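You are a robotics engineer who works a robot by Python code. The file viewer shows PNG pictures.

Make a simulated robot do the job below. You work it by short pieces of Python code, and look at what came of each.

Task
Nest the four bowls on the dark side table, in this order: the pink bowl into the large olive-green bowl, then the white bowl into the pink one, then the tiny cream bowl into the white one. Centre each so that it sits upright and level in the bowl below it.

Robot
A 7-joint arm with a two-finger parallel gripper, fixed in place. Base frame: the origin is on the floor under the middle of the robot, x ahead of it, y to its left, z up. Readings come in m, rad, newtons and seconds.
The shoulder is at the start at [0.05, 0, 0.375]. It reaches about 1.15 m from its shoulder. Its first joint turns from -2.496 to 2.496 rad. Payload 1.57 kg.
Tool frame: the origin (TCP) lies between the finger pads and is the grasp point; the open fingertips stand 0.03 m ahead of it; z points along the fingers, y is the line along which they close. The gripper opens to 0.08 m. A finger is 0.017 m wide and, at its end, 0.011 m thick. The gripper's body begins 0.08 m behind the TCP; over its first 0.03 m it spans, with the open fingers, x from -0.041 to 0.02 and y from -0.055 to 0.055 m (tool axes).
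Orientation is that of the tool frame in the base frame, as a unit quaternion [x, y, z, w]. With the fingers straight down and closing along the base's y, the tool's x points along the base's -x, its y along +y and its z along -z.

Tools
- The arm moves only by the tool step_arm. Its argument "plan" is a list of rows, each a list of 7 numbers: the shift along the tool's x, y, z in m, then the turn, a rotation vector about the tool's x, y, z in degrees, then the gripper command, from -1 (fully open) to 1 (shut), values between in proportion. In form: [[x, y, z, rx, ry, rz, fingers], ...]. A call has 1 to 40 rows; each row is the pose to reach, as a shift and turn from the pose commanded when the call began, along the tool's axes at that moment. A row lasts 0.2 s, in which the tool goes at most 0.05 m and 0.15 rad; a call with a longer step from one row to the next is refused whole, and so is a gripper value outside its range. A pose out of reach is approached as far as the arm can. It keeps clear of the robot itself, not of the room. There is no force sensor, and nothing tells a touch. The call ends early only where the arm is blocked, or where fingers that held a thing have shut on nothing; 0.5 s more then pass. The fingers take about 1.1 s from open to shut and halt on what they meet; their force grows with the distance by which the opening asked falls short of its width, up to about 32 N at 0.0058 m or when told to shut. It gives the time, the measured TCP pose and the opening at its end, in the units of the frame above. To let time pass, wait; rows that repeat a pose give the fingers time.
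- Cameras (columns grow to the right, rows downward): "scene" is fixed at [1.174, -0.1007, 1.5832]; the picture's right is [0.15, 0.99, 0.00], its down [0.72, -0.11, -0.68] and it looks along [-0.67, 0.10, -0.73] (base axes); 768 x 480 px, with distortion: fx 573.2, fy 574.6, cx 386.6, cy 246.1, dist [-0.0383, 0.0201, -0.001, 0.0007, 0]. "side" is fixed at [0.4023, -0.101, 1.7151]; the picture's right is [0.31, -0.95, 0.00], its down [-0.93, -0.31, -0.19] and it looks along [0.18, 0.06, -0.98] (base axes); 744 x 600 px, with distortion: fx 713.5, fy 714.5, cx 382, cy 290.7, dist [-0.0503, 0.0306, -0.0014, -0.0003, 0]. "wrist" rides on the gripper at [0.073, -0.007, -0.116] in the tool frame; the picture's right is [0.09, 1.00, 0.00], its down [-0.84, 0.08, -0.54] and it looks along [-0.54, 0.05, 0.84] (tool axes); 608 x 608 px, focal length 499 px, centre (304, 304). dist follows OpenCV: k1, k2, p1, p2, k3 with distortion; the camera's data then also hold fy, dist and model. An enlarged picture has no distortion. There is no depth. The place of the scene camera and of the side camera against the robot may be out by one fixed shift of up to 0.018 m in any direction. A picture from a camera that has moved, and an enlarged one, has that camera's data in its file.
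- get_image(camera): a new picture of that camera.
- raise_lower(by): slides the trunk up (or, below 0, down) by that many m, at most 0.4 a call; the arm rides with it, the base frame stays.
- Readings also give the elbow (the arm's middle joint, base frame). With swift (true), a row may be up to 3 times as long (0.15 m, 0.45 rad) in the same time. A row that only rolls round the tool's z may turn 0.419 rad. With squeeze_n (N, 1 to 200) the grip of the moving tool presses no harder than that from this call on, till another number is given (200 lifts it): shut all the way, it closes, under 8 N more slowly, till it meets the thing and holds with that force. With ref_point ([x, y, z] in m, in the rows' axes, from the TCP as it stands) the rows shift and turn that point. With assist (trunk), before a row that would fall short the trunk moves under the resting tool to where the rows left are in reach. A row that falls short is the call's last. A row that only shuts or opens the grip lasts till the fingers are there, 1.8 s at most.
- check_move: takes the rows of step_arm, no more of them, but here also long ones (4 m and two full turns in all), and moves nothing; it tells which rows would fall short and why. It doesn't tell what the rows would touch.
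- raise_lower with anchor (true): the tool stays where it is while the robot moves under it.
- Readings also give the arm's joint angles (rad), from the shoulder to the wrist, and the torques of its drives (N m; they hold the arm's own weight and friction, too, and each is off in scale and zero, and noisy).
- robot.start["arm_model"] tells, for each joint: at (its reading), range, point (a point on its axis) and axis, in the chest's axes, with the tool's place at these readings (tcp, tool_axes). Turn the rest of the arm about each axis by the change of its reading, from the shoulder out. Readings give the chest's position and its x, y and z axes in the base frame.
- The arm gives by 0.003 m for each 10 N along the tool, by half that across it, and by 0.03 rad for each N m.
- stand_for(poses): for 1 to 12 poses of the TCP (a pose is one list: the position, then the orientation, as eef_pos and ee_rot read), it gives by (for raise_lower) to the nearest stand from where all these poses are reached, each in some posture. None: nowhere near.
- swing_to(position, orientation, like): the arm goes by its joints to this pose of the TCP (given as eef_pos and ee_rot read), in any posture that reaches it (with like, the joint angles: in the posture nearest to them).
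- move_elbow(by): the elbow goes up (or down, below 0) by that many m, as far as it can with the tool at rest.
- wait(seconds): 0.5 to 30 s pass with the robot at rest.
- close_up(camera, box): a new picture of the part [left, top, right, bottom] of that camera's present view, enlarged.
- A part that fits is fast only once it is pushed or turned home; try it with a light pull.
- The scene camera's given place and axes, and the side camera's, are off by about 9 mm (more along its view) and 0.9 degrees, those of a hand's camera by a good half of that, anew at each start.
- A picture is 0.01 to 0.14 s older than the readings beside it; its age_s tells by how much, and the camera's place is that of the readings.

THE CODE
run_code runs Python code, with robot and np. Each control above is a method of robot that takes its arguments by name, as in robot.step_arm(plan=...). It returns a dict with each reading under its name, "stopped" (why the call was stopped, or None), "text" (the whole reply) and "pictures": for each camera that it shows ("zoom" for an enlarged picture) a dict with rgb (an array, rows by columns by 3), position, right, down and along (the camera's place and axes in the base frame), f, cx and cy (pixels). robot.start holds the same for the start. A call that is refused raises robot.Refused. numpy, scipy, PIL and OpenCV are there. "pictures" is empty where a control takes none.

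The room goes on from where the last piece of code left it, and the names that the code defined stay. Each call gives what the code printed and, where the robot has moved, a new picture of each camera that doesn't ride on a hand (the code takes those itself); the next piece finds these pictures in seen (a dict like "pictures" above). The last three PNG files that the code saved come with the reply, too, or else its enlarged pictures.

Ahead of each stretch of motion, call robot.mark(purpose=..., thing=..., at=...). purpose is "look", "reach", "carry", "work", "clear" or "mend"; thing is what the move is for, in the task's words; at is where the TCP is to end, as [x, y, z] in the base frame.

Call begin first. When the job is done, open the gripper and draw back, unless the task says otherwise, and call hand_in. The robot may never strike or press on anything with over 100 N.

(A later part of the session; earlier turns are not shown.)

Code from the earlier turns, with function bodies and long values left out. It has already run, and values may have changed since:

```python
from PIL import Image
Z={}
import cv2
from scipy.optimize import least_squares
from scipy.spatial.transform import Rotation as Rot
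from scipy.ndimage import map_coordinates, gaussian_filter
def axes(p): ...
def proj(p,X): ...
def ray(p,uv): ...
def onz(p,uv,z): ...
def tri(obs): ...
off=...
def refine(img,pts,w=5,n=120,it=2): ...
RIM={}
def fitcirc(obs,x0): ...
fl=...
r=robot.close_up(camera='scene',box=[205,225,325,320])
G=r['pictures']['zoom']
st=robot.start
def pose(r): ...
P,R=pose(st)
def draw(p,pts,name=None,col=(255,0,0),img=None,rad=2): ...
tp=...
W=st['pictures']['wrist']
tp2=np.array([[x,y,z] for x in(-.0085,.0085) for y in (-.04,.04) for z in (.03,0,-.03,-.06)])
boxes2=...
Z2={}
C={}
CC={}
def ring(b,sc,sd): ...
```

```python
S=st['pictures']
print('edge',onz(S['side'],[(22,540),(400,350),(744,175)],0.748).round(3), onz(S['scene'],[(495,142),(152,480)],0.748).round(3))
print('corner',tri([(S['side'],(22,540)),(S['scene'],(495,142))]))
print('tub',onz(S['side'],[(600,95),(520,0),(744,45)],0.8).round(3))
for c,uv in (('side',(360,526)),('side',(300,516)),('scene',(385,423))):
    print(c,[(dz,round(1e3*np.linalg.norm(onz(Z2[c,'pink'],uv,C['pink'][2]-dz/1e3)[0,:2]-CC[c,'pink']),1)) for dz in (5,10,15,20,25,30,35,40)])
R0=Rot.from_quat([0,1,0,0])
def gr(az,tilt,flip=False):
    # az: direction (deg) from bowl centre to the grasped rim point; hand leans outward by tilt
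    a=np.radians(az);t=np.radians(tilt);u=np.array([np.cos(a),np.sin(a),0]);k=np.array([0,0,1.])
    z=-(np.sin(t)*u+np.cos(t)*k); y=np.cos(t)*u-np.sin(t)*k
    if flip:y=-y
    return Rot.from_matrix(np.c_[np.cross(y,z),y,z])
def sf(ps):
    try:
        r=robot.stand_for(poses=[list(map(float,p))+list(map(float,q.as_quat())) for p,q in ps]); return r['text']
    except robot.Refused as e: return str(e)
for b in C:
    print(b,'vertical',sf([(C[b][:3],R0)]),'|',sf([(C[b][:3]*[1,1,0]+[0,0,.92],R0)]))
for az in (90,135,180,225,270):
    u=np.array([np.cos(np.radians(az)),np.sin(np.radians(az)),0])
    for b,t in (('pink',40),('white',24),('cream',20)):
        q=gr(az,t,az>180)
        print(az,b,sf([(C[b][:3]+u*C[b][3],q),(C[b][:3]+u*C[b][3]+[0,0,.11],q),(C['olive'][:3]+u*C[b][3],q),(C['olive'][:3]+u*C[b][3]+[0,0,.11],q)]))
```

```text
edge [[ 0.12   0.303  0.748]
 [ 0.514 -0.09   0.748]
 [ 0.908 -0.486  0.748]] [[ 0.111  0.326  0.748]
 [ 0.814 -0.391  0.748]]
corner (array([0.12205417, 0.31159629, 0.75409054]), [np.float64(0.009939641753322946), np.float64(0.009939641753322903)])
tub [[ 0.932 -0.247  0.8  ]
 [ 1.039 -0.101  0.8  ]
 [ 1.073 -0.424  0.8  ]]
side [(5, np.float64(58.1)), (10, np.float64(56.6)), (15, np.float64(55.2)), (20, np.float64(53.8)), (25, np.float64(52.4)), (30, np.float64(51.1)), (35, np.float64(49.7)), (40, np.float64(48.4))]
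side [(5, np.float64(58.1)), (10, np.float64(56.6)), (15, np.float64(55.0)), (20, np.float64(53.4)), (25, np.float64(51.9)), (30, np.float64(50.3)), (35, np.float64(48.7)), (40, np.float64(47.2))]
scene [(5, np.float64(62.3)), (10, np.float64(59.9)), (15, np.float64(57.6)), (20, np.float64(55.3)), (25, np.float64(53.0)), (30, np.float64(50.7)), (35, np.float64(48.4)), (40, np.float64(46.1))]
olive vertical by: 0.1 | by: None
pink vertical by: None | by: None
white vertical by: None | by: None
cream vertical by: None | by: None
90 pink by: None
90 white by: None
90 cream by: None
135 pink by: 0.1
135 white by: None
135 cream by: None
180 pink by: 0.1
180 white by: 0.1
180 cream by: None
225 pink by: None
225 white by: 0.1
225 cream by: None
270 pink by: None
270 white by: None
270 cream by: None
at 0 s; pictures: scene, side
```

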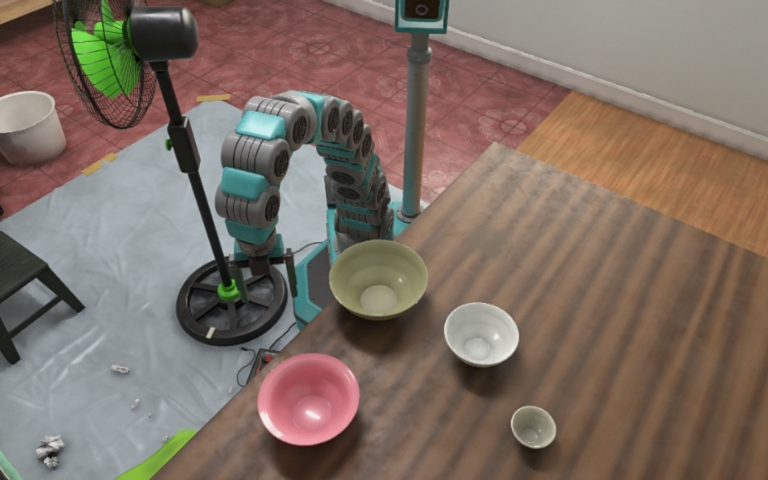

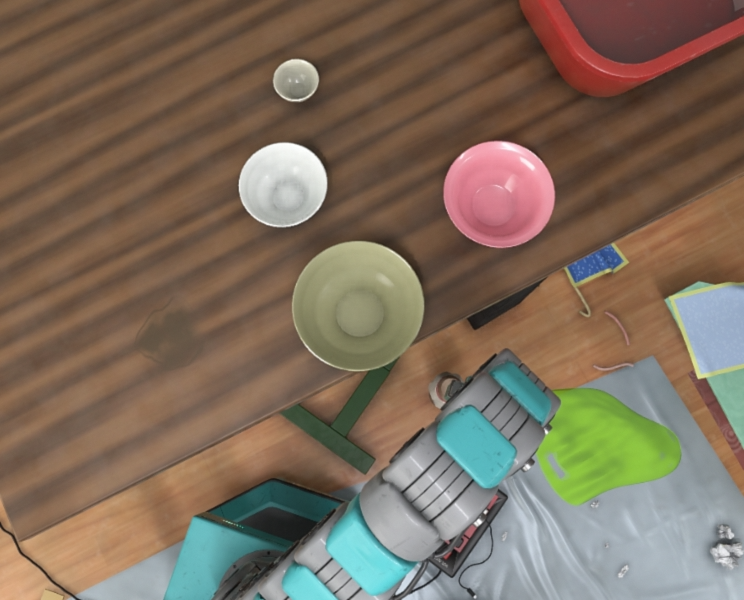

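```python
am=st['arm_model']
q0=np.array(am['at']);AX=np.array(am['axis']);PT=np.array(am['point']);RG=np.array(am['range'])
CH=np.array(st['chest axes']).T; CP=np.array(st['chest position'])
def fk(q,tr=0.):
    Rm=np.eye(3);t=np.zeros(3);pts=[]
    for i in range(7):
        pts.append(Rm@PT[i]+t)
        Ri=Rot.from_rotvec(AX[i]*(q[i]-q0[i])).as_matrix()
        t=Rm@(PT[i]-Ri@PT[i])+t;Rm=Rm@Ri
    pts.append(Rm@np.array(am['tcp'])+t)
    pts=np.array(pts)@CH.T+CP+[0,0,tr]
    return pts,Rot.from_matrix(CH@Rm@np.array(am['tool_axes']).T)
def ik(p,Rr,tr,qi=q0):
    def res(q):
        pts,Rq=fk(q,tr); return np.r_[pts[-1]-p,0.3*(Rq*Rr.inv()).as_rotvec(),0.002*(q-qi)*[1,1,1,1,1,1,.1]]
    s=least_squares(res,np.clip(qi,RG[:,0]+1e-3,RG[:,1]-1e-3),bounds=(RG[:,0],RG[:,1]))
    return s.x,np.linalg.norm(s.fun[:6])
def clear(q,tr):
    pts,_=fk(q,tr);L=np.vstack([np.linspace(pts[i],pts[i+1],15) for i in range(5)])
    s=(L[:,0]+L[:,1]-0.424)/2**.5
    dz=np.maximum(np.maximum(L[:,2]-0.75,0.70-L[:,2]),0)
    return np.min(np.hypot(np.minimum(s,0),dz))
def U(az): return np.array([np.cos(np.radians(az)),np.sin(np.radians(az)),0])
for b,az,rr in (('pink',168,.06),('white',192,.055),('cream',192,.03),('olive',178,.06),('olive',178,.03)):
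  for dz in (0,0.06,0.11):
    o=[]
    for t in (15,20,25,30,35,40,45):
        Rr=gr(az,t);tip=C[b][:3]+U(az)*rr+[0,0,dz-.015];p=tip-Rr.apply([0,0,.03])
        q,e=ik(p,Rr,0.11);o.append('%d:%.0f/%.0f%s'%(t,e*1e3,clear(q,.11)*1e3,'*' if 'None' not in sf([(p,Rr)]) else ''))
    print(b,rr,dz,o,q.round(2))
```

```text
pink 0.06 0 ['15:4/199*', '20:0/218*', '25:0/228*', '30:0/234*', '35:0/237*', '40:0/233*', '45:0/218*'] [ 0.27  0.14 -0.03  0.26  0.08  0.3  -1.61]
pink 0.06 0.06 ['15:32/213', '20:12/212*', '25:0/225*', '30:0/235*', '35:0/238*', '40:0/240*', '45:0/241*'] [ 0.28  0.12 -0.03  0.22  0.09  0.37 -1.6 ]
pink 0.06 0.11 ['15:57/222', '20:37/221', '25:17/219', '30:0/227*', '35:0/237*', '40:0/240*', '45:0/242*'] [ 0.29  0.12 -0.04  0.17  0.09  0.44 -1.59]
white 0.055 0 ['15:0/215*', '20:0/223*', '25:0/229*', '30:0/231*', '35:0/232*', '40:0/227*', '45:0/212*'] [-0.08  0.09 -0.06  0.34  0.24  0.24 -1.73]
white 0.055 0.06 ['15:0/214*', '20:0/225*', '25:0/232*', '30:0/235*', '35:0/236*', '40:0/237*', '45:0/238*'] [-0.04  0.06 -0.08  0.3   0.26  0.32 -1.71]
white 0.055 0.11 ['15:21/210', '20:1/211*', '25:0/231*', '30:0/235*', '35:0/238*', '40:0/239*', '45:0/240*'] [-0.    0.05 -0.09  0.26  0.28  0.39 -1.68]
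cream 0.03 0 ['15:66/97', '20:48/90', '25:31/89*', '30:13/89*', '35:0/100*', '40:0/137*', '45:0/158*'] [ 0.14  0.24 -0.21  0.08  0.27  0.41 -1.47]
cream 0.03 0.06 ['15:87/119', '20:69/114', '25:52/110', '30:34/110', '35:17/109*', '40:0/111*', '45:0/151*'] [ 0.16  0.26 -0.21 -0.01  0.26  0.52 -1.42]
cream 0.03 0.11 ['15:108/136', '20:90/131', '25:72/126', '30:54/125', '35:37/125', '40:20/124*', '45:3/123*'] [-0.22  0.29 -0.   -0.08 -0.01  0.61 -1.56]
olive 0.06 0 ['15:0/247*', '20:0/248*', '25:0/249*', '30:0/249*', '35:0/249*', '40:0/249*', '45:0/248*'] [ 0.12 -0.02 -0.01  0.45  0.14  0.21 -1.72]
olive 0.06 0.06 ['15:0/248*', '20:0/249*', '25:0/250*', '30:0/250*', '35:0/249*', '40:0/249*', '45:0/249*'] [ 0.15 -0.05 -0.03  0.4   0.16  0.3  -1.71]
olive 0.06 0.11 ['15:0/249*', '20:0/250*', '25:0/250*', '30:0/250*', '35:0/250*', '40:0/250*', '45:0/249*'] [ 0.17 -0.06 -0.03  0.35  0.17  0.38 -1.7 ]
olive 0.03 0 ['15:0/245*', '20:0/246*', '25:0/247*', '30:0/248*', '35:0/248*', '40:0/248*', '45:0/242*'] [ 0.11  0.   -0.02  0.43  0.13  0.21 -1.71]
olive 0.03 0.06 ['15:0/246*', '20:0/248*', '25:0/249*', '30:0/249*', '35:0/249*', '40:0/249*', '45:0/249*'] [ 0.14 -0.02 -0.03  0.38  0.16  0.3  -1.7 ]
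olive 0.03 0.11 ['15:0/246*', '20:0/248*', '25:0/249*', '30:0/250*', '35:0/250*', '40:0/249*', '45:0/249*'] [ 0.16 -0.04 -0.04  0.34  0.17  0.38 -1.69]
at 0 s; pictures: scene, side
```

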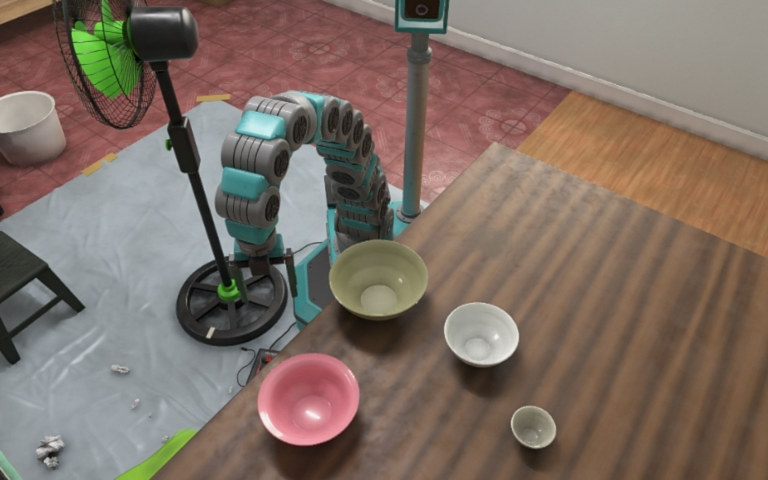

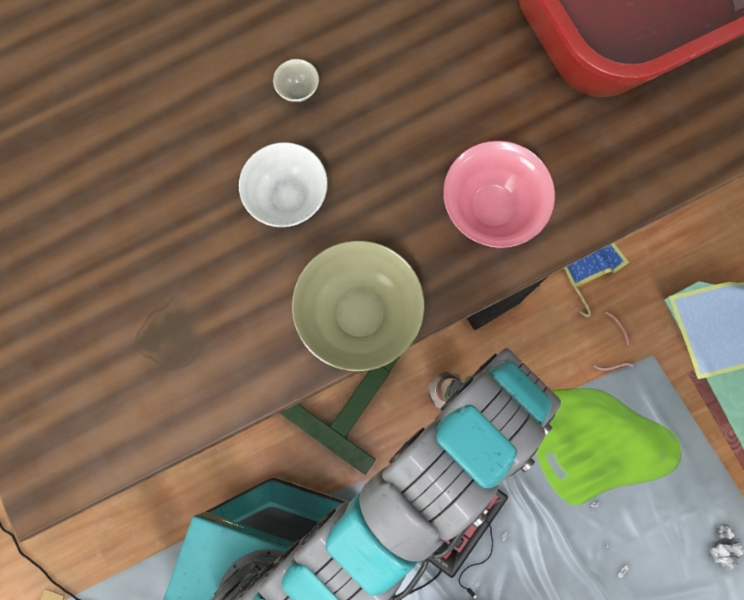

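```python
from scipy.spatial.transform import Slerp
from scipy.interpolate import BSpline
cur=st; LOG=[]
def g_of(w): return float(np.clip(1-2*w/0.08,-1,1))
def bez(ctrl,s):
    c=np.array(ctrl,float);k=min(3,len(c)-1)
    kn=np.r_[np.zeros(k),np.linspace(0,1,len(c)-k+1),np.ones(k)]
    D=BSpline(kn,c,k)(np.linspace(0,1,400));L=np.r_[0,np.cumsum(np.linalg.norm(np.diff(D,axis=0),axis=1))]
    if L[-1]<1e-9: return np.repeat(c[:1],len(s),0)
    return np.stack([np.interp(s*L[-1],L,D[:,i]) for i in range(3)],1)
def ease(n): 
    t=np.arange(1,n+1)/n; return 0.25*t+0.75*(3*t*t-2*t**3)
def rows(ctrl,R1,n,g0,g1=None,rs=(0,1)):
    P0,Rc=pose(cur);s=ease(n);ps=bez([P0]+list(ctrl),s)
    Rs=Slerp([0,1],Rot.concatenate([Rc,R1]))(np.clip((s-rs[0])/(rs[1]-rs[0]),0,1)); g1=g0 if g1 is None else g1
    return [[*map(float,Rc.inv().apply(ps[i]-P0)),*map(float,(Rc.inv()*Rs[i]).as_rotvec(degrees=True)),float(g0+(g1-g0)*s[i])] for i in range(n)]
def go(plan,**kw):
    global cur
    cur=robot.step_arm(plan=plan,**kw); print(cur['text'],cur['stopped']); return cur
def wr(name=None):
    p=robot.get_image(camera='wrist')['pictures']['wrist']; p['pose']=pose(cur); p['w']=cur['width']; LOG.append(p)
    if name: Image.fromarray(p['rgb']).save(name)
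    return p
def zoom(c,X,h=60,name=None):
    u=proj(S[c],X)[0];H,Wd=S[c]['rgb'].shape[:2];w=h*Wd/H
    u=np.clip(u,[w,h],[Wd-w,H-h])
    p=robot.close_up(camera=c,box=[int(u[0]-w),int(u[1]-h),int(u[0]+w),int(u[1]+h)])['pictures']['zoom']; p['pose']=pose(cur); p['w']=cur['width']
    if name: Image.fromarray(p['rgb']).save(name)
    return p
Rp=gr(188,41)
Gp=C['pink'][:3]+U(188)*0.0707+[0,0,-.001]
pre=Gp-Rp.apply([0,0,.065])
robot.mark(purpose='reach',thing='pink bowl',at=pre.tolist())
cur=robot.raise_lower(by=0.11); print(cur['text'])
wr()
pl=rows([pose(cur)[0]*.5+pre*.5+[0,0,.02],pre],Rp,13,-1,g_of(.04))
ck=robot.check_move(plan=pl); print(ck['text'])
```

```text
time_s: 1.8
eef_pos: [0.4807, -0.223, 0.8475]
ee_rot: [0.0, 1.0, -0.002, -0.002]
width: 0.0802
joint angles: [0.454, 0.122, 0.016, 0.182, -0.031, 0.681, -0.48]
joint torques: [0.46, -13.77, 0.31, -3.66, -0.1, -0.12, 0.08]
elbow: [0.2681, -0.1152, 1.0707]
trunk travel left (down, up): [-0.205, 0.005]
chest position: [0.0027, 0.0015, 0.5716]
chest axes: [[1.0, 0.0, -0.0041], [0.0, 1.0, -0.0034], [0.0041, 0.0034, 1.0]]
every row is in reach
at 2 s; pictures: scene, side
```

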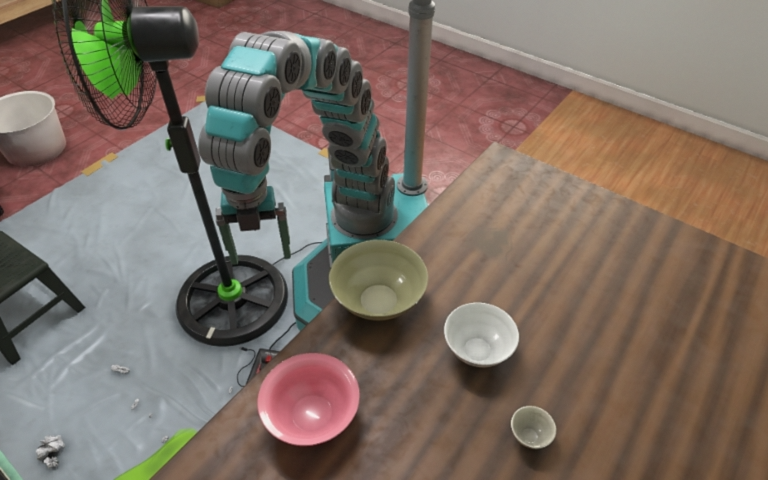

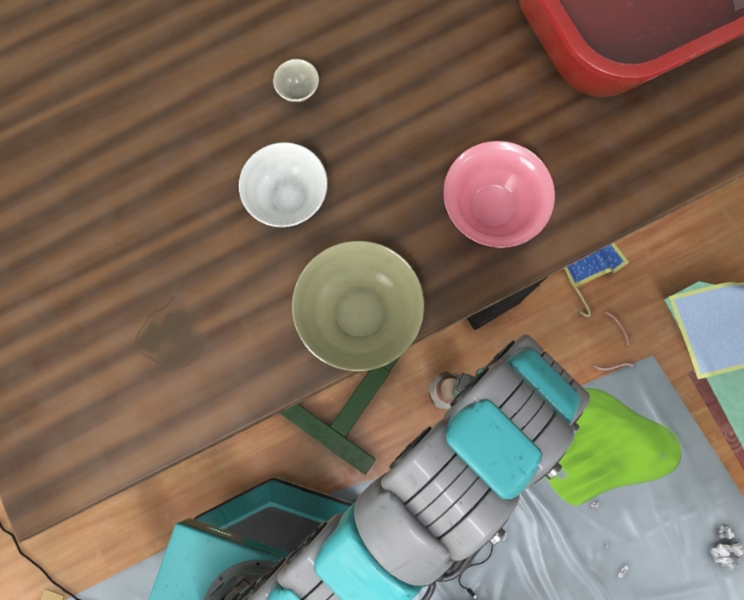

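```python
G1=zoom('scene',pose(cur)[0],45)
go(rows([pose(cur)[0]*.5+pre*.5+[0,0,.02],pre],Rp,18,-1,g_of(.04)))
W1=wr('w.png'); A1=zoom('scene',pre,60,'a.png'); B1=zoom('side',pre,70,'b.png')
P,R=pose(cur)
def circ(c,r,n=60):
    t=np.linspace(0,2*np.pi,n,endpoint=False); return np.array(c[:3])+r*np.c_[np.cos(t),np.sin(t),0*t]
def tips(w): return np.array([[x,s*(w/2+y),.03] for x in(-.0085,.0085) for s in(-1,1) for y in (0,.011)])
for p,n in ((W1,'w.png'),(A1,'a.png'),(B1,'b.png')):
    im=draw(p,P+R.apply(tips(cur['width'])))
    draw(p,np.vstack([circ(C[b],C[b][3]) for b in C]),n,(0,0,255),im,1)
```

```text
time_s: 6.5
eef_pos: [0.6335, -0.1685, 0.8599]
ee_rot: [0.707, -0.613, 0.23, -0.267]
width: 0.0411
joint angles: [0.077, 0.056, 0.244, 0.298, -0.188, 0.356, -2.019]
joint torques: [0.89, -12.79, -4.37, -5.37, 0.4, -0.61, -0.03]
elbow: [0.2283, -0.1448, 1.0485]
joints allow a turn about the tool's z of: [5.411, -1.047]
trunk travel left (down, up): [-0.205, 0.005]
chest position: [0.0027, 0.0014, 0.5715]
chest axes: [[1.0, 0.0, -0.004], [0.0, 1.0, -0.0034], [0.004, 0.0034, 1.0]] None
at 7 s; pictures: scene, side, w.png, a.png, b.png
```

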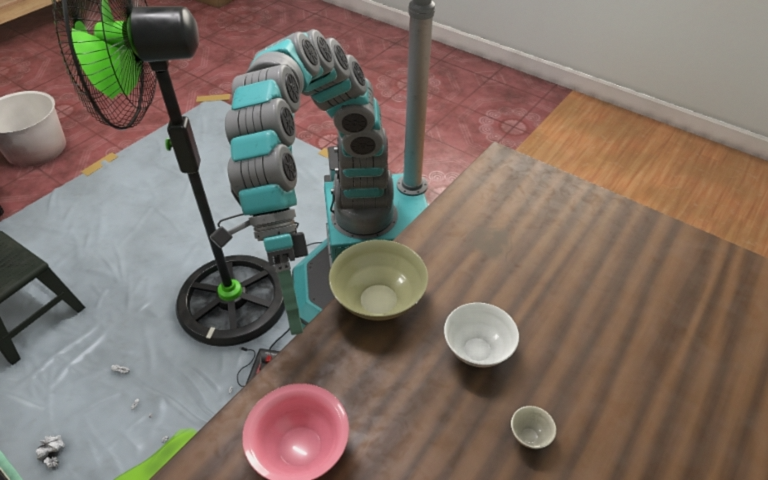

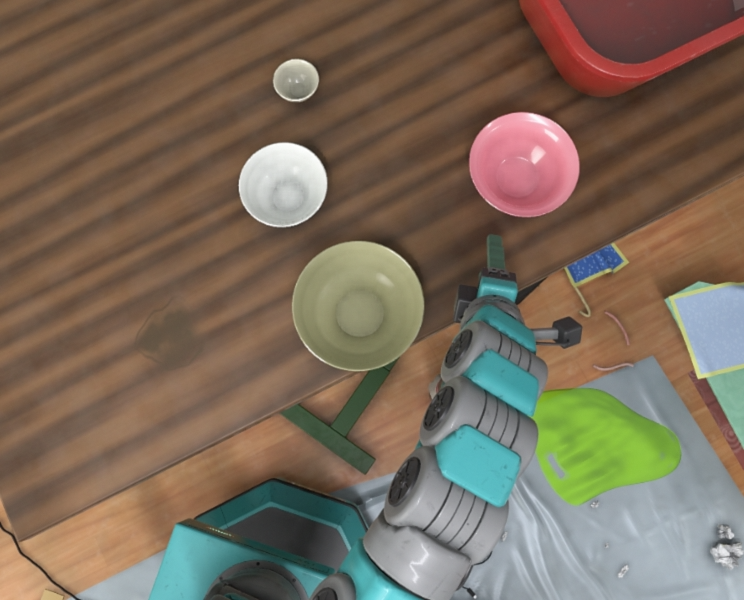

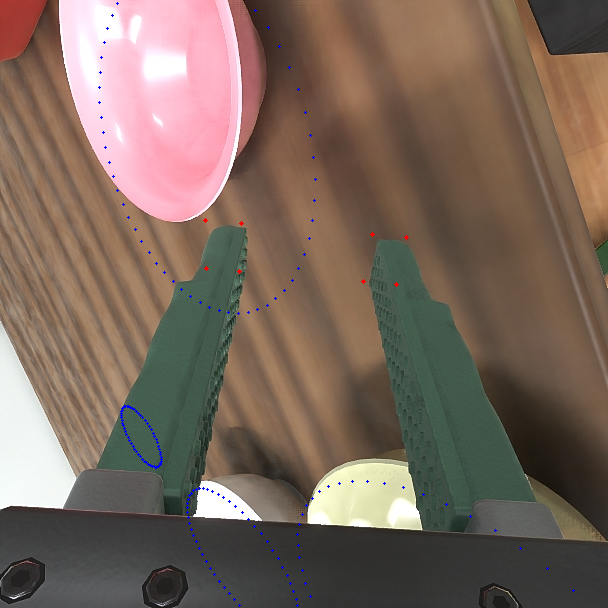

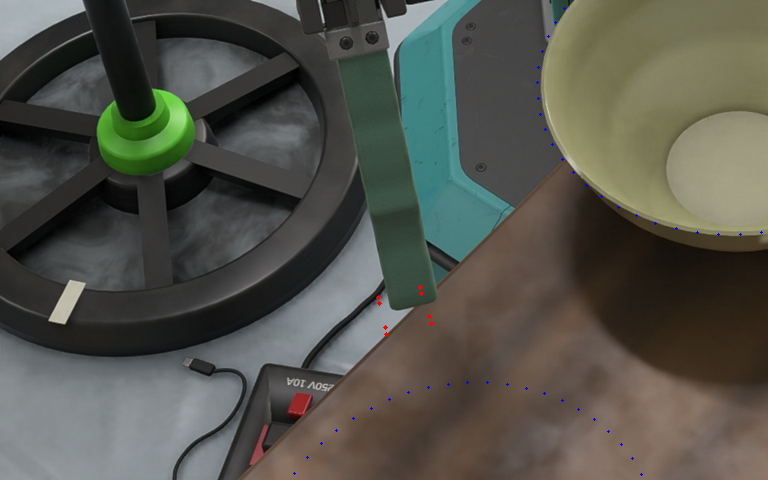

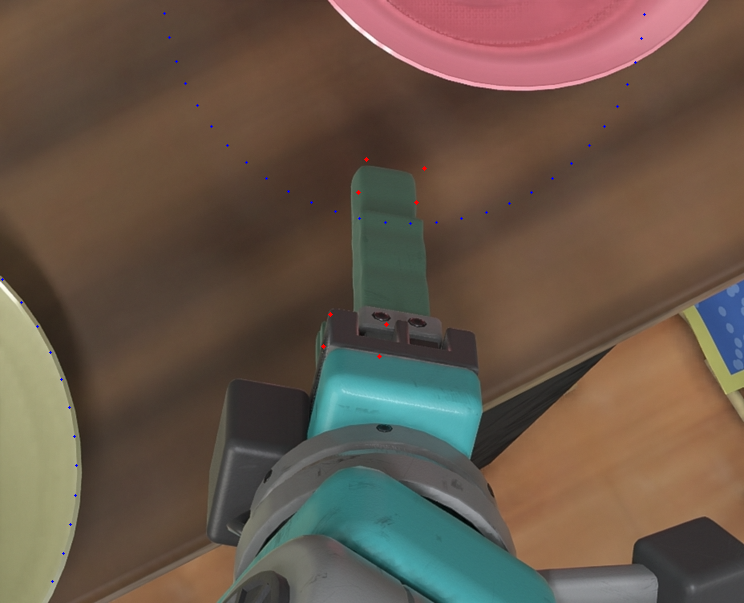

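```python
def measure(b,guess,w=12):
    obs=[];ims=[]
    for c in ('scene','side'):
        p=zoom(c,guess[:3],max(50,int(guess[3]*1000)))
        d=np.r_[CC[c,b]-C0[b][:2],0]
        uv=refine(p['rgb'],proj(p,circ(guess[:3]+d,guess[3])),w=w,it=3);obs.append((p,uv))
        im=p['rgb'].copy()
        for u in uv: cv2.circle(im,(int(u[0]),int(u[1])),1,(0,0,255),-1)
        ims.append(cv2.resize(im,(int(im.shape[1]*480/im.shape[0]),480)))
    x,e=fitcirc(obs,guess);print(b,x.round(4),round(e,4));return x,obs,np.hstack(ims)
C0={b:C[b].copy() for b in C}
X,_=tri([(S['scene'],(296,433)),(S['side'],(524,164))]);print(X)
OB={}
C['pink'],OB['pink'],im=measure('pink',np.r_[X,.0747]);Image.fromarray(im).save('a.png')
for b in ('olive','white','cream'): _,OB[b],_=measure(b,C[b],5)
p=robot.close_up(camera='wrist',box=[40,0,300,260])['pictures']['zoom'];p['pose']=pose(cur);Wz1=p;Image.fromarray(p['rgb']).resize((1216,1216),Image.BICUBIC).save('b.png')
p=robot.close_up(camera='wrist',box=[150,180,480,510])['pictures']['zoom'];p['pose']=pose(cur);Wz2=p;Image.fromarray(np.clip(p['rgb']*1.6,0,255).astype(np.uint8)).resize((1216,1216),Image.BICUBIC).save('c.png')
```

```text
[ 0.79892955 -0.17375568  0.80446769]
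pink [ 0.7972 -0.1734  0.8097  0.0747] 0.0007
olive [ 0.543  -0.0204  0.8239  0.0847] 0.0019
white [0.6708 0.13   0.8043 0.0602] 0.0022
cream [0.8305 0.1706 0.7803 0.0328] 0.0017
at 7 s; pictures: a.png, b.png, c.png
```

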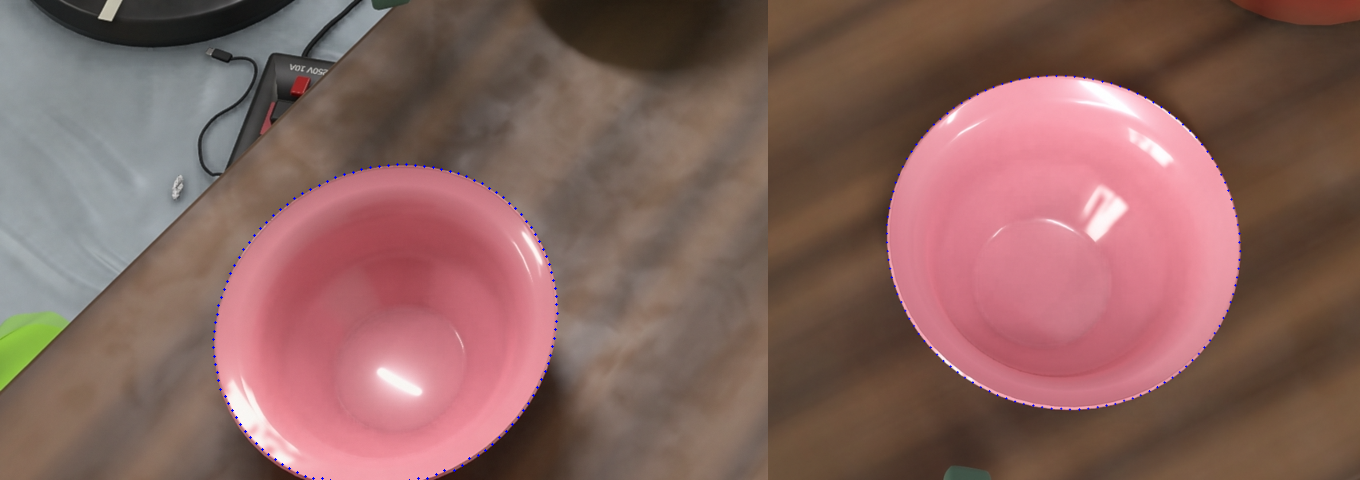

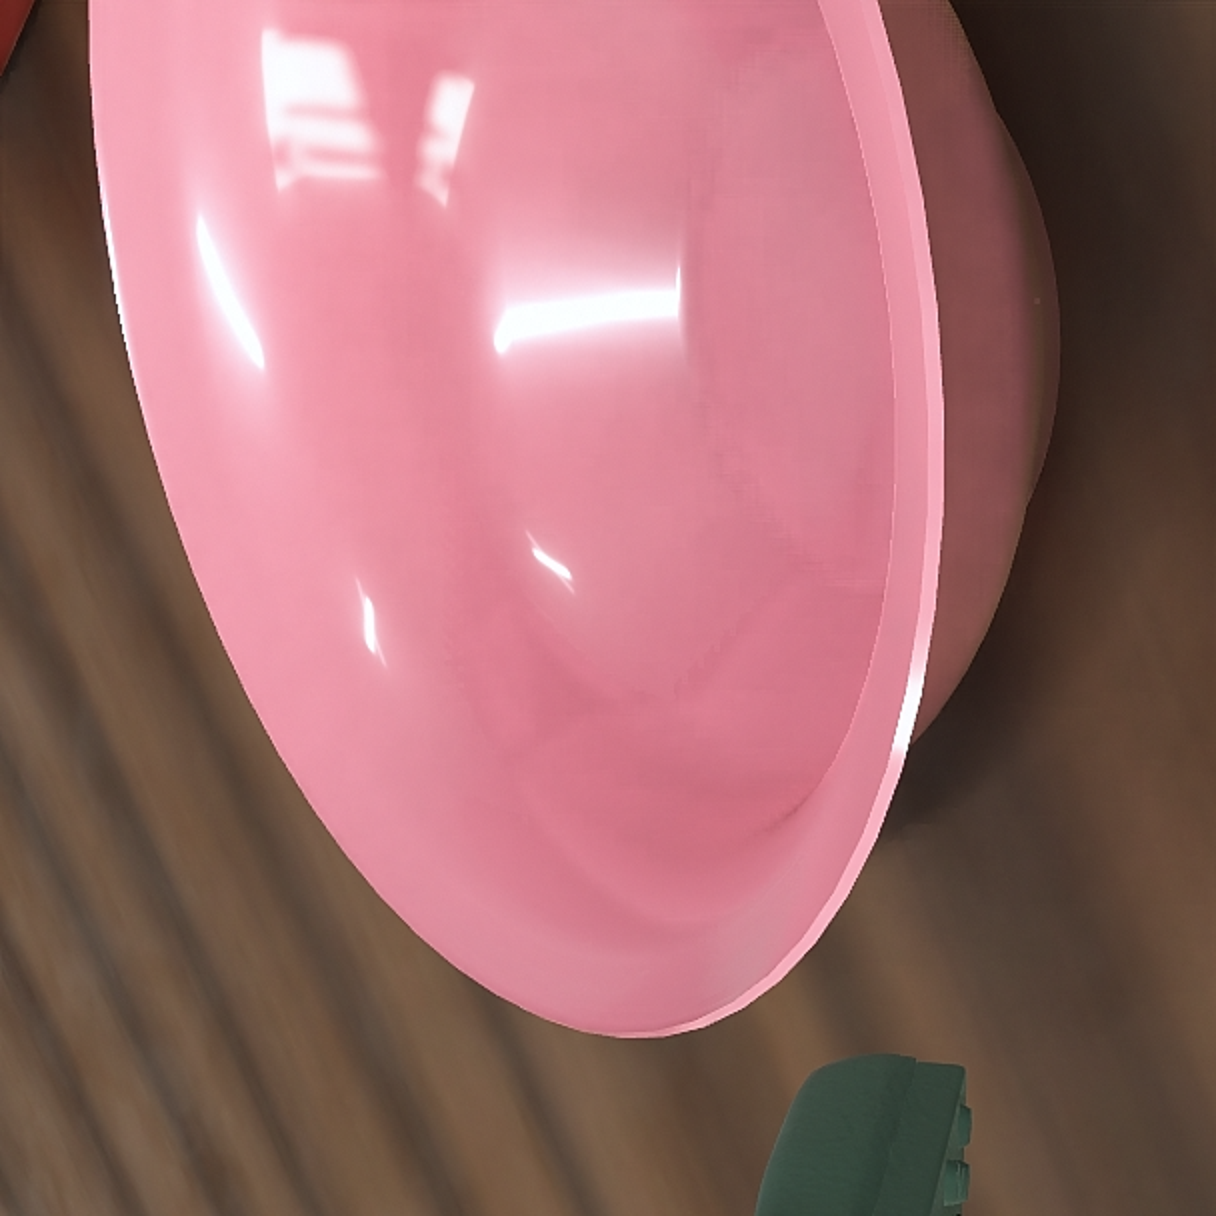

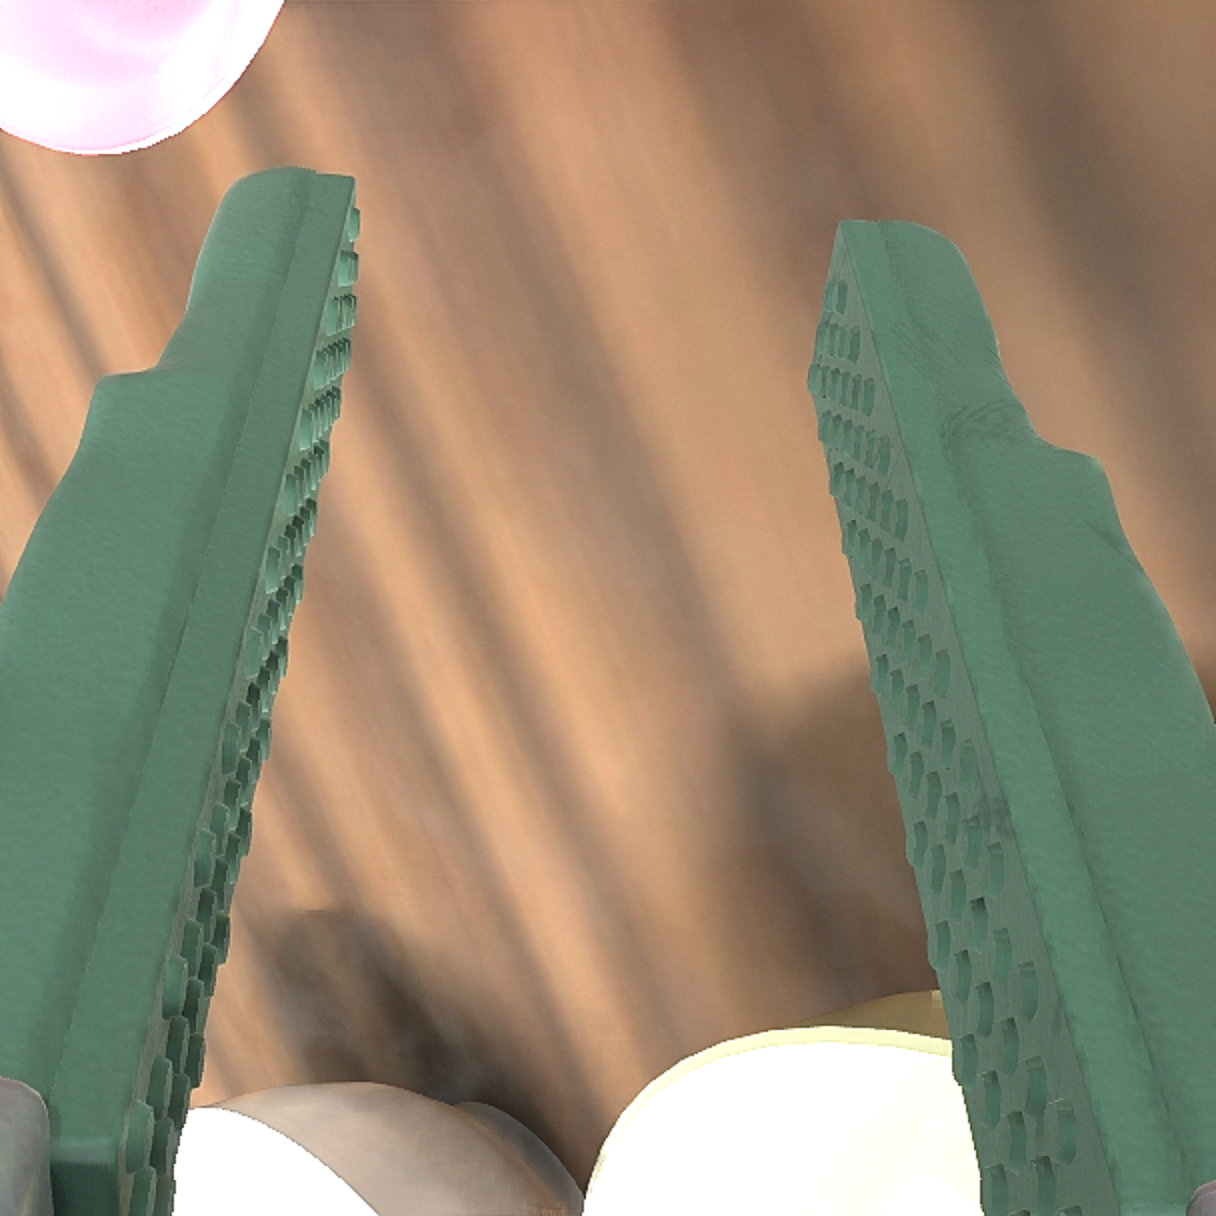

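```python
Rs_=Slerp
def corr(p,cam,cal):
    d=cal[cam];q=dict(p);A=axes(p)
    q['position']=p['position']+d[:3]@A+(cal['shift'] if cam!='wrist' else 0)
    A2=Rot.from_rotvec(d[3:]).as_matrix()@A
    q['right'],q['down'],q['along']=A2;return q
h=lambda L:np.array(L,float)/2-0.25
RO=[] # (cam,pic,ringname,uv,sigma_px)
for b in C:
    for c,(p,uv) in zip(('scene','side'),OB[b]): RO.append((c,p,b,uv[::6],1.5))
for c in ('scene','side'): RO.append((c,Z[c,'pink'],'pink0',RIM[c,'pink'][::6],1.5))
RO.append(('wrist',Wz1,'pink',h([(90,20),(100,200),(138,400),(210,600),(313,800),(420,940),(520,1010),(630,1034),(730,1008),(830,900),(895,740),(922,580),(929,420),(914,240),(868,20)]),2.5))
RO.append(('wrist',Wz2,'olive',h([(586,1195),(606,1135),(660,1075),(730,1040),(830,1027),(940,1039)]),2))
RO.append(('wrist',Wz2,'white',h([(205,1107),(260,1121),(320,1157),(370,1205)]),2))
w1=.0411/2;w0=.0802/2
G['pose']=pose(st);W['pose']=pose(st)
FO=[('wrist',Wz2,lambda e:[.0085,-w1-e[3],.03],h((354,177)),1.5),('wrist',Wz2,lambda e:[.0085,w1+e[3],.03],h((840,220)),1.5),
('wrist',Wz2,lambda e:[.0085,-w1-e[3],e[0]],h((125,1140)),2.5),('wrist',Wz2,lambda e:[.0085,w1+e[3],e[0]],h((1118,1205)),2.5),
('wrist',W,lambda e:[.0085,-w0-e[3],.03],(186,224),1.5),('wrist',W,lambda e:[.0085,w0+e[3],.03],(437,246),1.5),
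('scene',A1,lambda e:[0,-w1-.002,.03],(415,305),1.5),('side',B1,lambda e:[0,-w1-.0095,.0285],(386,168),2.5),
('scene',A1,lambda e:[0,e[1],e[2]],(358.5,40.5),1.5),('side',B1,lambda e:[0,e[1],e[2]],(399,319.5),2.5),
('scene',G,lambda e:[-.0075,-w0-.005,.03],(287,391),3),('scene',G,lambda e:[-.0075,w0+.005,.03],(535,364),3)]
names=['olive','pink','white','cream','pink0']
def unpack(x):
    return {'scene':x[0:6],'side':x[6:12],'wrist':x[12:18],'shift':x[18:21]},x[21:25],{n:x[25+4*i:29+4*i] for i,n in enumerate(names)}
def resid(x,show=False):
    cal,e,B=unpack(x);o=[cal['scene']/[.005,.005,.009,.01,.01,.01],cal['side']/[.005,.005,.009,.01,.01,.01],cal['wrist']/[.003,.003,.005,.006,.006,.006],cal['shift']/.008,[e[3]/.001]]
    for c,p,n,uv,s in RO:
        q=corr(p,c,cal);b=B[n];Q=onz(q,uv,b[2]);d=Q-b[:3];N=d/np.linalg.norm(d,axis=1)[:,None]
        u0=proj(q,b[:3]+N*b[3]);T=proj(q,b[:3]+N*b[3]+1e-4*np.cross([0,0,1],N))-u0;T/=np.linalg.norm(T,axis=1)[:,None]
        r=(uv-u0)[:,0]*T[:,1]-(uv-u0)[:,1]*T[:,0];o.append(r/s)
        if show:print(c,n,round(np.sqrt(np.mean(r**2)),1),end='; ')
    for c,p,fn,uv,s in FO:
        Pp,Rr=p['pose'];r=proj(corr(p,c,cal),Pp+Rr.apply(fn(e)))[0]-uv;o.append(r/s)
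        if show:print(c,r.round(1),end='; ')
    return np.concatenate(o)
x0=np.r_[np.zeros(21),-.06,-.04,-.07,0,np.concatenate([C[b] for b in names[:4]]),C0['pink']]
sol=least_squares(resid,x0,x_scale=.001,loss='soft_l1',f_scale=2);resid(sol.x,True)
cal,e,B=unpack(sol.x);print();print({k:v.round(4) for k,v in cal.items()},e.round(4))
sd=np.sqrt(np.diag(np.linalg.inv(sol.jac.T@sol.jac)))
for n in B:print(n,B[n].round(4),unpack(sd)[2][n].round(4))
```

```text
scene olive 0.7; side olive 1.0; scene pink 1.4; side pink 0.6; scene white 0.2; side white 0.2; scene cream 0.2; side cream 0.2; scene pink0 1.1; side pink0 0.4; wrist pink 1.7; wrist olive 0.6; wrist white 1.2; wrist [2.5 0.6]; wrist [1.2 0.4]; wrist [-1.4  0.3]; wrist [-0.7 -0.4]; wrist [-3.3 -3.1]; wrist [-3.5 -3.8]; scene [ 0.6 -1.2]; side [-2.7  6.5]; scene [ 0.9 -0.3]; side [-1.2 -0.3]; scene [1.  0.4]; scene [-2.6  0.6]; 
{'scene': array([-0.0005, -0.    ,  0.0108,  0.0058,  0.0017,  0.0086]), 'side': array([ 0.002 , -0.0017, -0.0014, -0.0022,  0.0033, -0.0034]), 'wrist': array([-0.0016, -0.0008, -0.0046, -0.001 ,  0.0034,  0.002 ]), 'shift': array([ 0.0002, -0.0043, -0.0036])} [-0.068  -0.0367 -0.074   0.0007]
olive [ 0.547  -0.0246  0.8168  0.0844] [0.001  0.0013 0.0007 0.0007]
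pink [ 0.8008 -0.1762  0.8061  0.0742] [0.0012 0.0006 0.0006 0.0006]
white [0.6746 0.1247 0.8022 0.0596] [0.0011 0.0024 0.0009 0.0005]
cream [0.833  0.1645 0.7825 0.0324] [0.0019 0.0028 0.0011 0.0003]
pink0 [ 0.7502 -0.1554  0.8056  0.0743] [0.0009 0.0005 0.0007 0.0006]
at 7 s; pictures: none, as the robot has not moved
```

```python
import matplotlib;matplotlib.use('Agg')
```

```text
Traceback (most recent call last):
  File "code13", line 1, in <module>
    import matplotlib;matplotlib.use('Agg')
    ^^^^^^^^^^^^^^^^^
ModuleNotFoundError: No module named 'matplotlib'
at 7 s; pictures: none, as the robot has not moved
```

```python
def env(p,cam,uv,b,zs):
    q=corr(p,cam,cal)
    return [(z,round(1e3*float(np.min(np.linalg.norm(onz(q,uv,B[b][2]-z/1e3)[:,:2]-B[b][:2],axis=1))),1)) for z in zs]
print('pink outer',env(Wz1,'wrist',h([(950,5),(975,55),(998,115),(1030,175),(1052,250),(1061,340),(1052,430),(1028,510),(1010,575),(985,640),(950,700),(915,742)]),'pink',range(20,64,3)))
print('pink shoulder',env(Wz1,'wrist',h([(822,10),(860,120),(885,250),(896,400),(890,560),(865,700),(830,775)]),'pink',range(0,12,2)))
print('white outer',env(Wz2,'wrist',h([(210,1105),(280,1090),(350,1082),(400,1087),(455,1104),(490,1104),(540,1130),(578,1180)]),'white',range(0,60,4)))
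for b,(u1,u2) in fl.items():
    X,er=tri([(corr(Z['scene',b],'scene',cal),np.array(u1)-off['scene'][b]),(corr(Z['side',b],'side',cal),np.array(u2)-off['side'][b])]);print(b,X.round(4),round(er[0],4))
q=corr(Wz2,'wrist',cal);Pp,Rr=Wz2['pose']
o=Rr.inv().apply(q['position']-Pp)
for uv in [(840,220),(920,225),(960,255),(998,345),(1040,438),(1098,460),(1125,535),(1175,620),(1214,722)]:
    d=Rr.inv().apply(ray(q,h(uv))[0]);X=o+d*(.0085-o[0])/d[0];print('from tip %.1f thick %.1f'%(30-X[2]*1e3,(X[1]-w1)*1e3))
# table height by texture
def ortho(p,cam,z,x0,x1,y0,y1,res=.001):
    xs=np.arange(x0,x1,res);ys=np.arange(y0,y1,res);Xg,Yg=np.meshgrid(xs,ys)
    uv=proj(corr(p,cam,cal),np.c_[Xg.ravel(),Yg.ravel(),np.full(Xg.size,z)])
    return map_coordinates(p['rgb'].astype(float).mean(2),[uv[:,1],uv[:,0]],order=1,cval=np.nan).reshape(Xg.shape)
for reg in ((.45,.58,.12,.3),(.72,.9,-.06,.07)):
    o=[]
    for z in np.arange(.735,.762,.002):
        a,b=[ortho(S[c],c,z,*reg) for c in('scene','side')];a=gaussian_filter(a,1.5)-gaussian_filter(a,12);b=gaussian_filter(b,1.5)-gaussian_filter(b,12)
        o.append((round(z,3),round(np.corrcoef(a.ravel(),b.ravel())[0,1],3)))
    print(max(o,key=lambda t:t[1]))
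```

```text
pink outer [(20, 59.8), (23, 57.8), (26, 56.0), (29, 54.3), (32, 52.8), (35, 50.9), (38, 48.5), (41, 45.9), (44, 43.1), (47, 40.5), (50, 37.8), (53, 35.3), (56, 32.9), (59, 30.6), (62, 27.9)]
pink shoulder [(0, 67.2), (2, 65.5), (4, 63.9), (6, 62.4), (8, 60.5), (10, 58.2)]
white outer [(0, 59.2), (4, 57.0), (8, 56.4), (12, 55.2), (16, 52.0), (20, 50.3), (24, 50.2), (28, 46.3), (32, 43.6), (36, 40.5), (40, 37.0), (44, 32.4), (48, 27.9), (52, 24.9), (56, 22.6)]
olive [ 0.5474 -0.0246  0.7502] 0.0001
pink [ 0.7511 -0.1559  0.7523] 0.0006
white [0.675  0.1248 0.7513] 0.0
cream [0.8334 0.1649 0.7522] 0.0001
from tip -0.1 thick 0.5
from tip -0.5 thick 7.7
from tip 4.9 thick 10.3
from tip 20.7 thick 10.5
from tip 34.4 thick 10.9
from tip 36.8 thick 14.6
from tip 46.1 thick 14.2
from tip 55.3 thick 15.1
from tip 65.0 thick 14.7
(np.float64(0.753), np.float64(0.875))
(np.float64(0.735), np.float64(nan))
at 7 s; pictures: none, as the robot has not moved
```

```python
azp=184;Rp=gr(azp,41)
Gp=B['pink'][:3]+U(azp)*0.0701+[0,0,.0003]
dz=Rp.apply([0,0,1.])
pl=rows([Gp-dz*.075,Gp-dz*.04,Gp],Rp,9,g_of(.04),g_of(.034))
ck=robot.check_move(plan=pl);print(ck['text'])
if 'every row' in ck['text']:
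    robot.mark(purpose='reach',thing='pink bowl',at=Gp.tolist())
    go(pl);print(Gp)
    W2=wr();A2=zoom('scene',Gp,60,'a.png');B2=zoom('side',Gp,70,'b.png')
    draw(corr(W2,'wrist',cal),circ(B['pink'],B['pink'][3]),'w.png',(0,0,255))
```

```text
every row is in reach
time_s: 8.7
eef_pos: [0.7305, -0.1804, 0.8066]
ee_rot: [0.686, -0.639, 0.238, -0.256]
width: 0.035
joint angles: [0.017, 0.147, 0.234, 0.241, -0.152, 0.337, -1.984]
joint torques: [0.38, -16.4, -4.88, -4.93, 0.3, -0.54, 0.07]
elbow: [0.3276, -0.139, 1.0074]
joints allow a turn about the tool's z of: [5.236, -1.047]
trunk travel left (down, up): [-0.205, 0.005]
chest position: [0.003, 0.0015, 0.5716]
chest axes: [[1.0, 0.0, -0.0045], [0.0, 1.0, -0.0035], [0.0045, 0.0035, 1.0]] None
[ 0.73090178 -0.18108509  0.8063733 ]
at 9 s; pictures: scene, side, a.png, b.png, w.png
```

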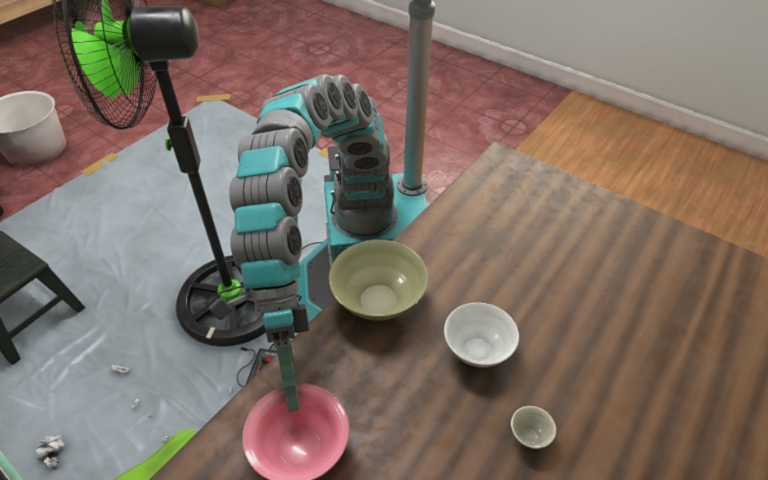

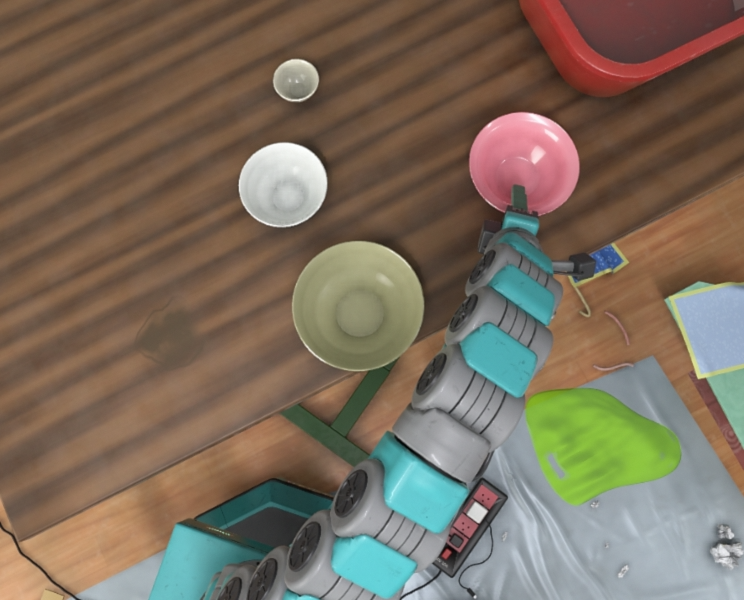

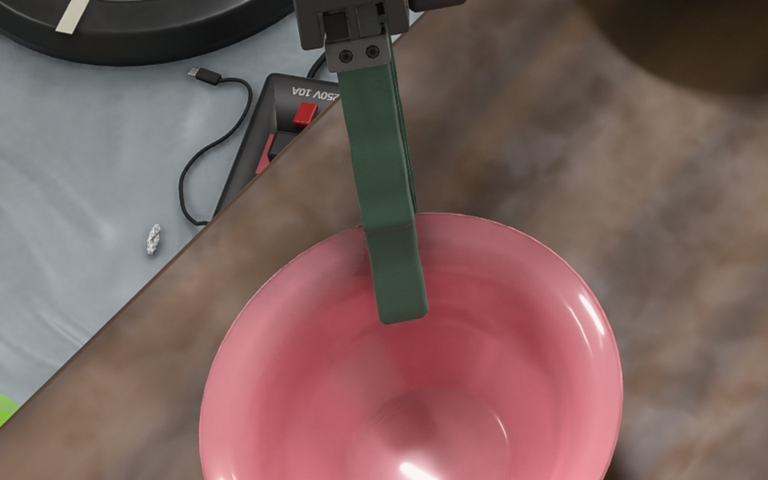

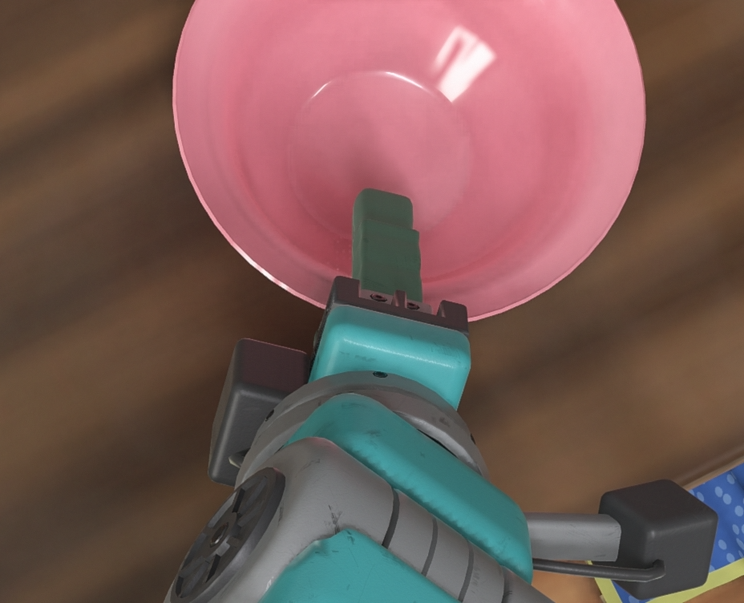

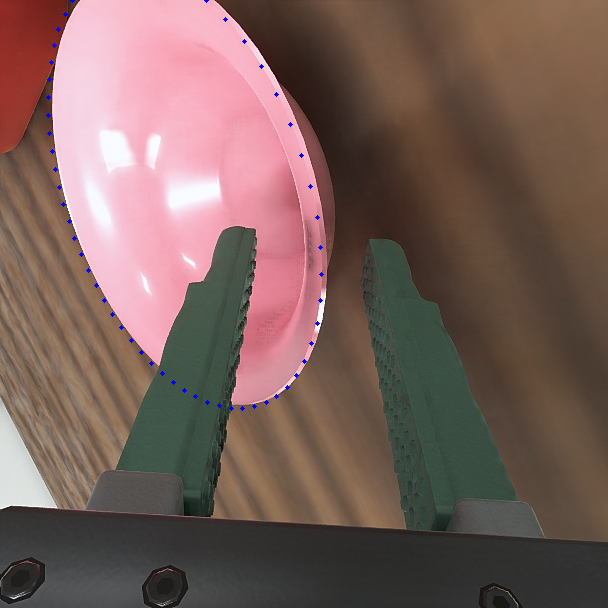

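```python
go([[0,0,0,0,0,0,1]],squeeze_n=25)
W3=wr();A3=zoom('scene',Gp,60,'a.png');B3=zoom('side',B['pink'][:3],70,'b.png')
draw(corr(W3,'wrist',cal),circ(B['pink'],B['pink'][3]),'w.png',(0,0,255))
```

```text
time_s: 10.0
eef_pos: [0.7302, -0.1807, 0.8063]
ee_rot: [0.684, -0.64, 0.236, -0.257]
width: 0.0055
joint angles: [0.017, 0.147, 0.236, 0.243, -0.152, 0.337, -1.983]
joint torques: [-0.16, -14.31, -4.82, -4.16, 0.33, -1.29, 0.06]
elbow: [0.3287, -0.1408, 1.0045]
joints allow a turn about the tool's z of: [5.236, -1.047]
trunk travel left (down, up): [-0.205, 0.005]
chest position: [0.0029, 0.0015, 0.5716]
chest axes: [[1.0, 0.0, -0.0044], [0.0, 1.0, -0.0035], [0.0044, 0.0035, 1.0]] None
at 10 s; pictures: scene, side, a.png, b.png, w.png
```

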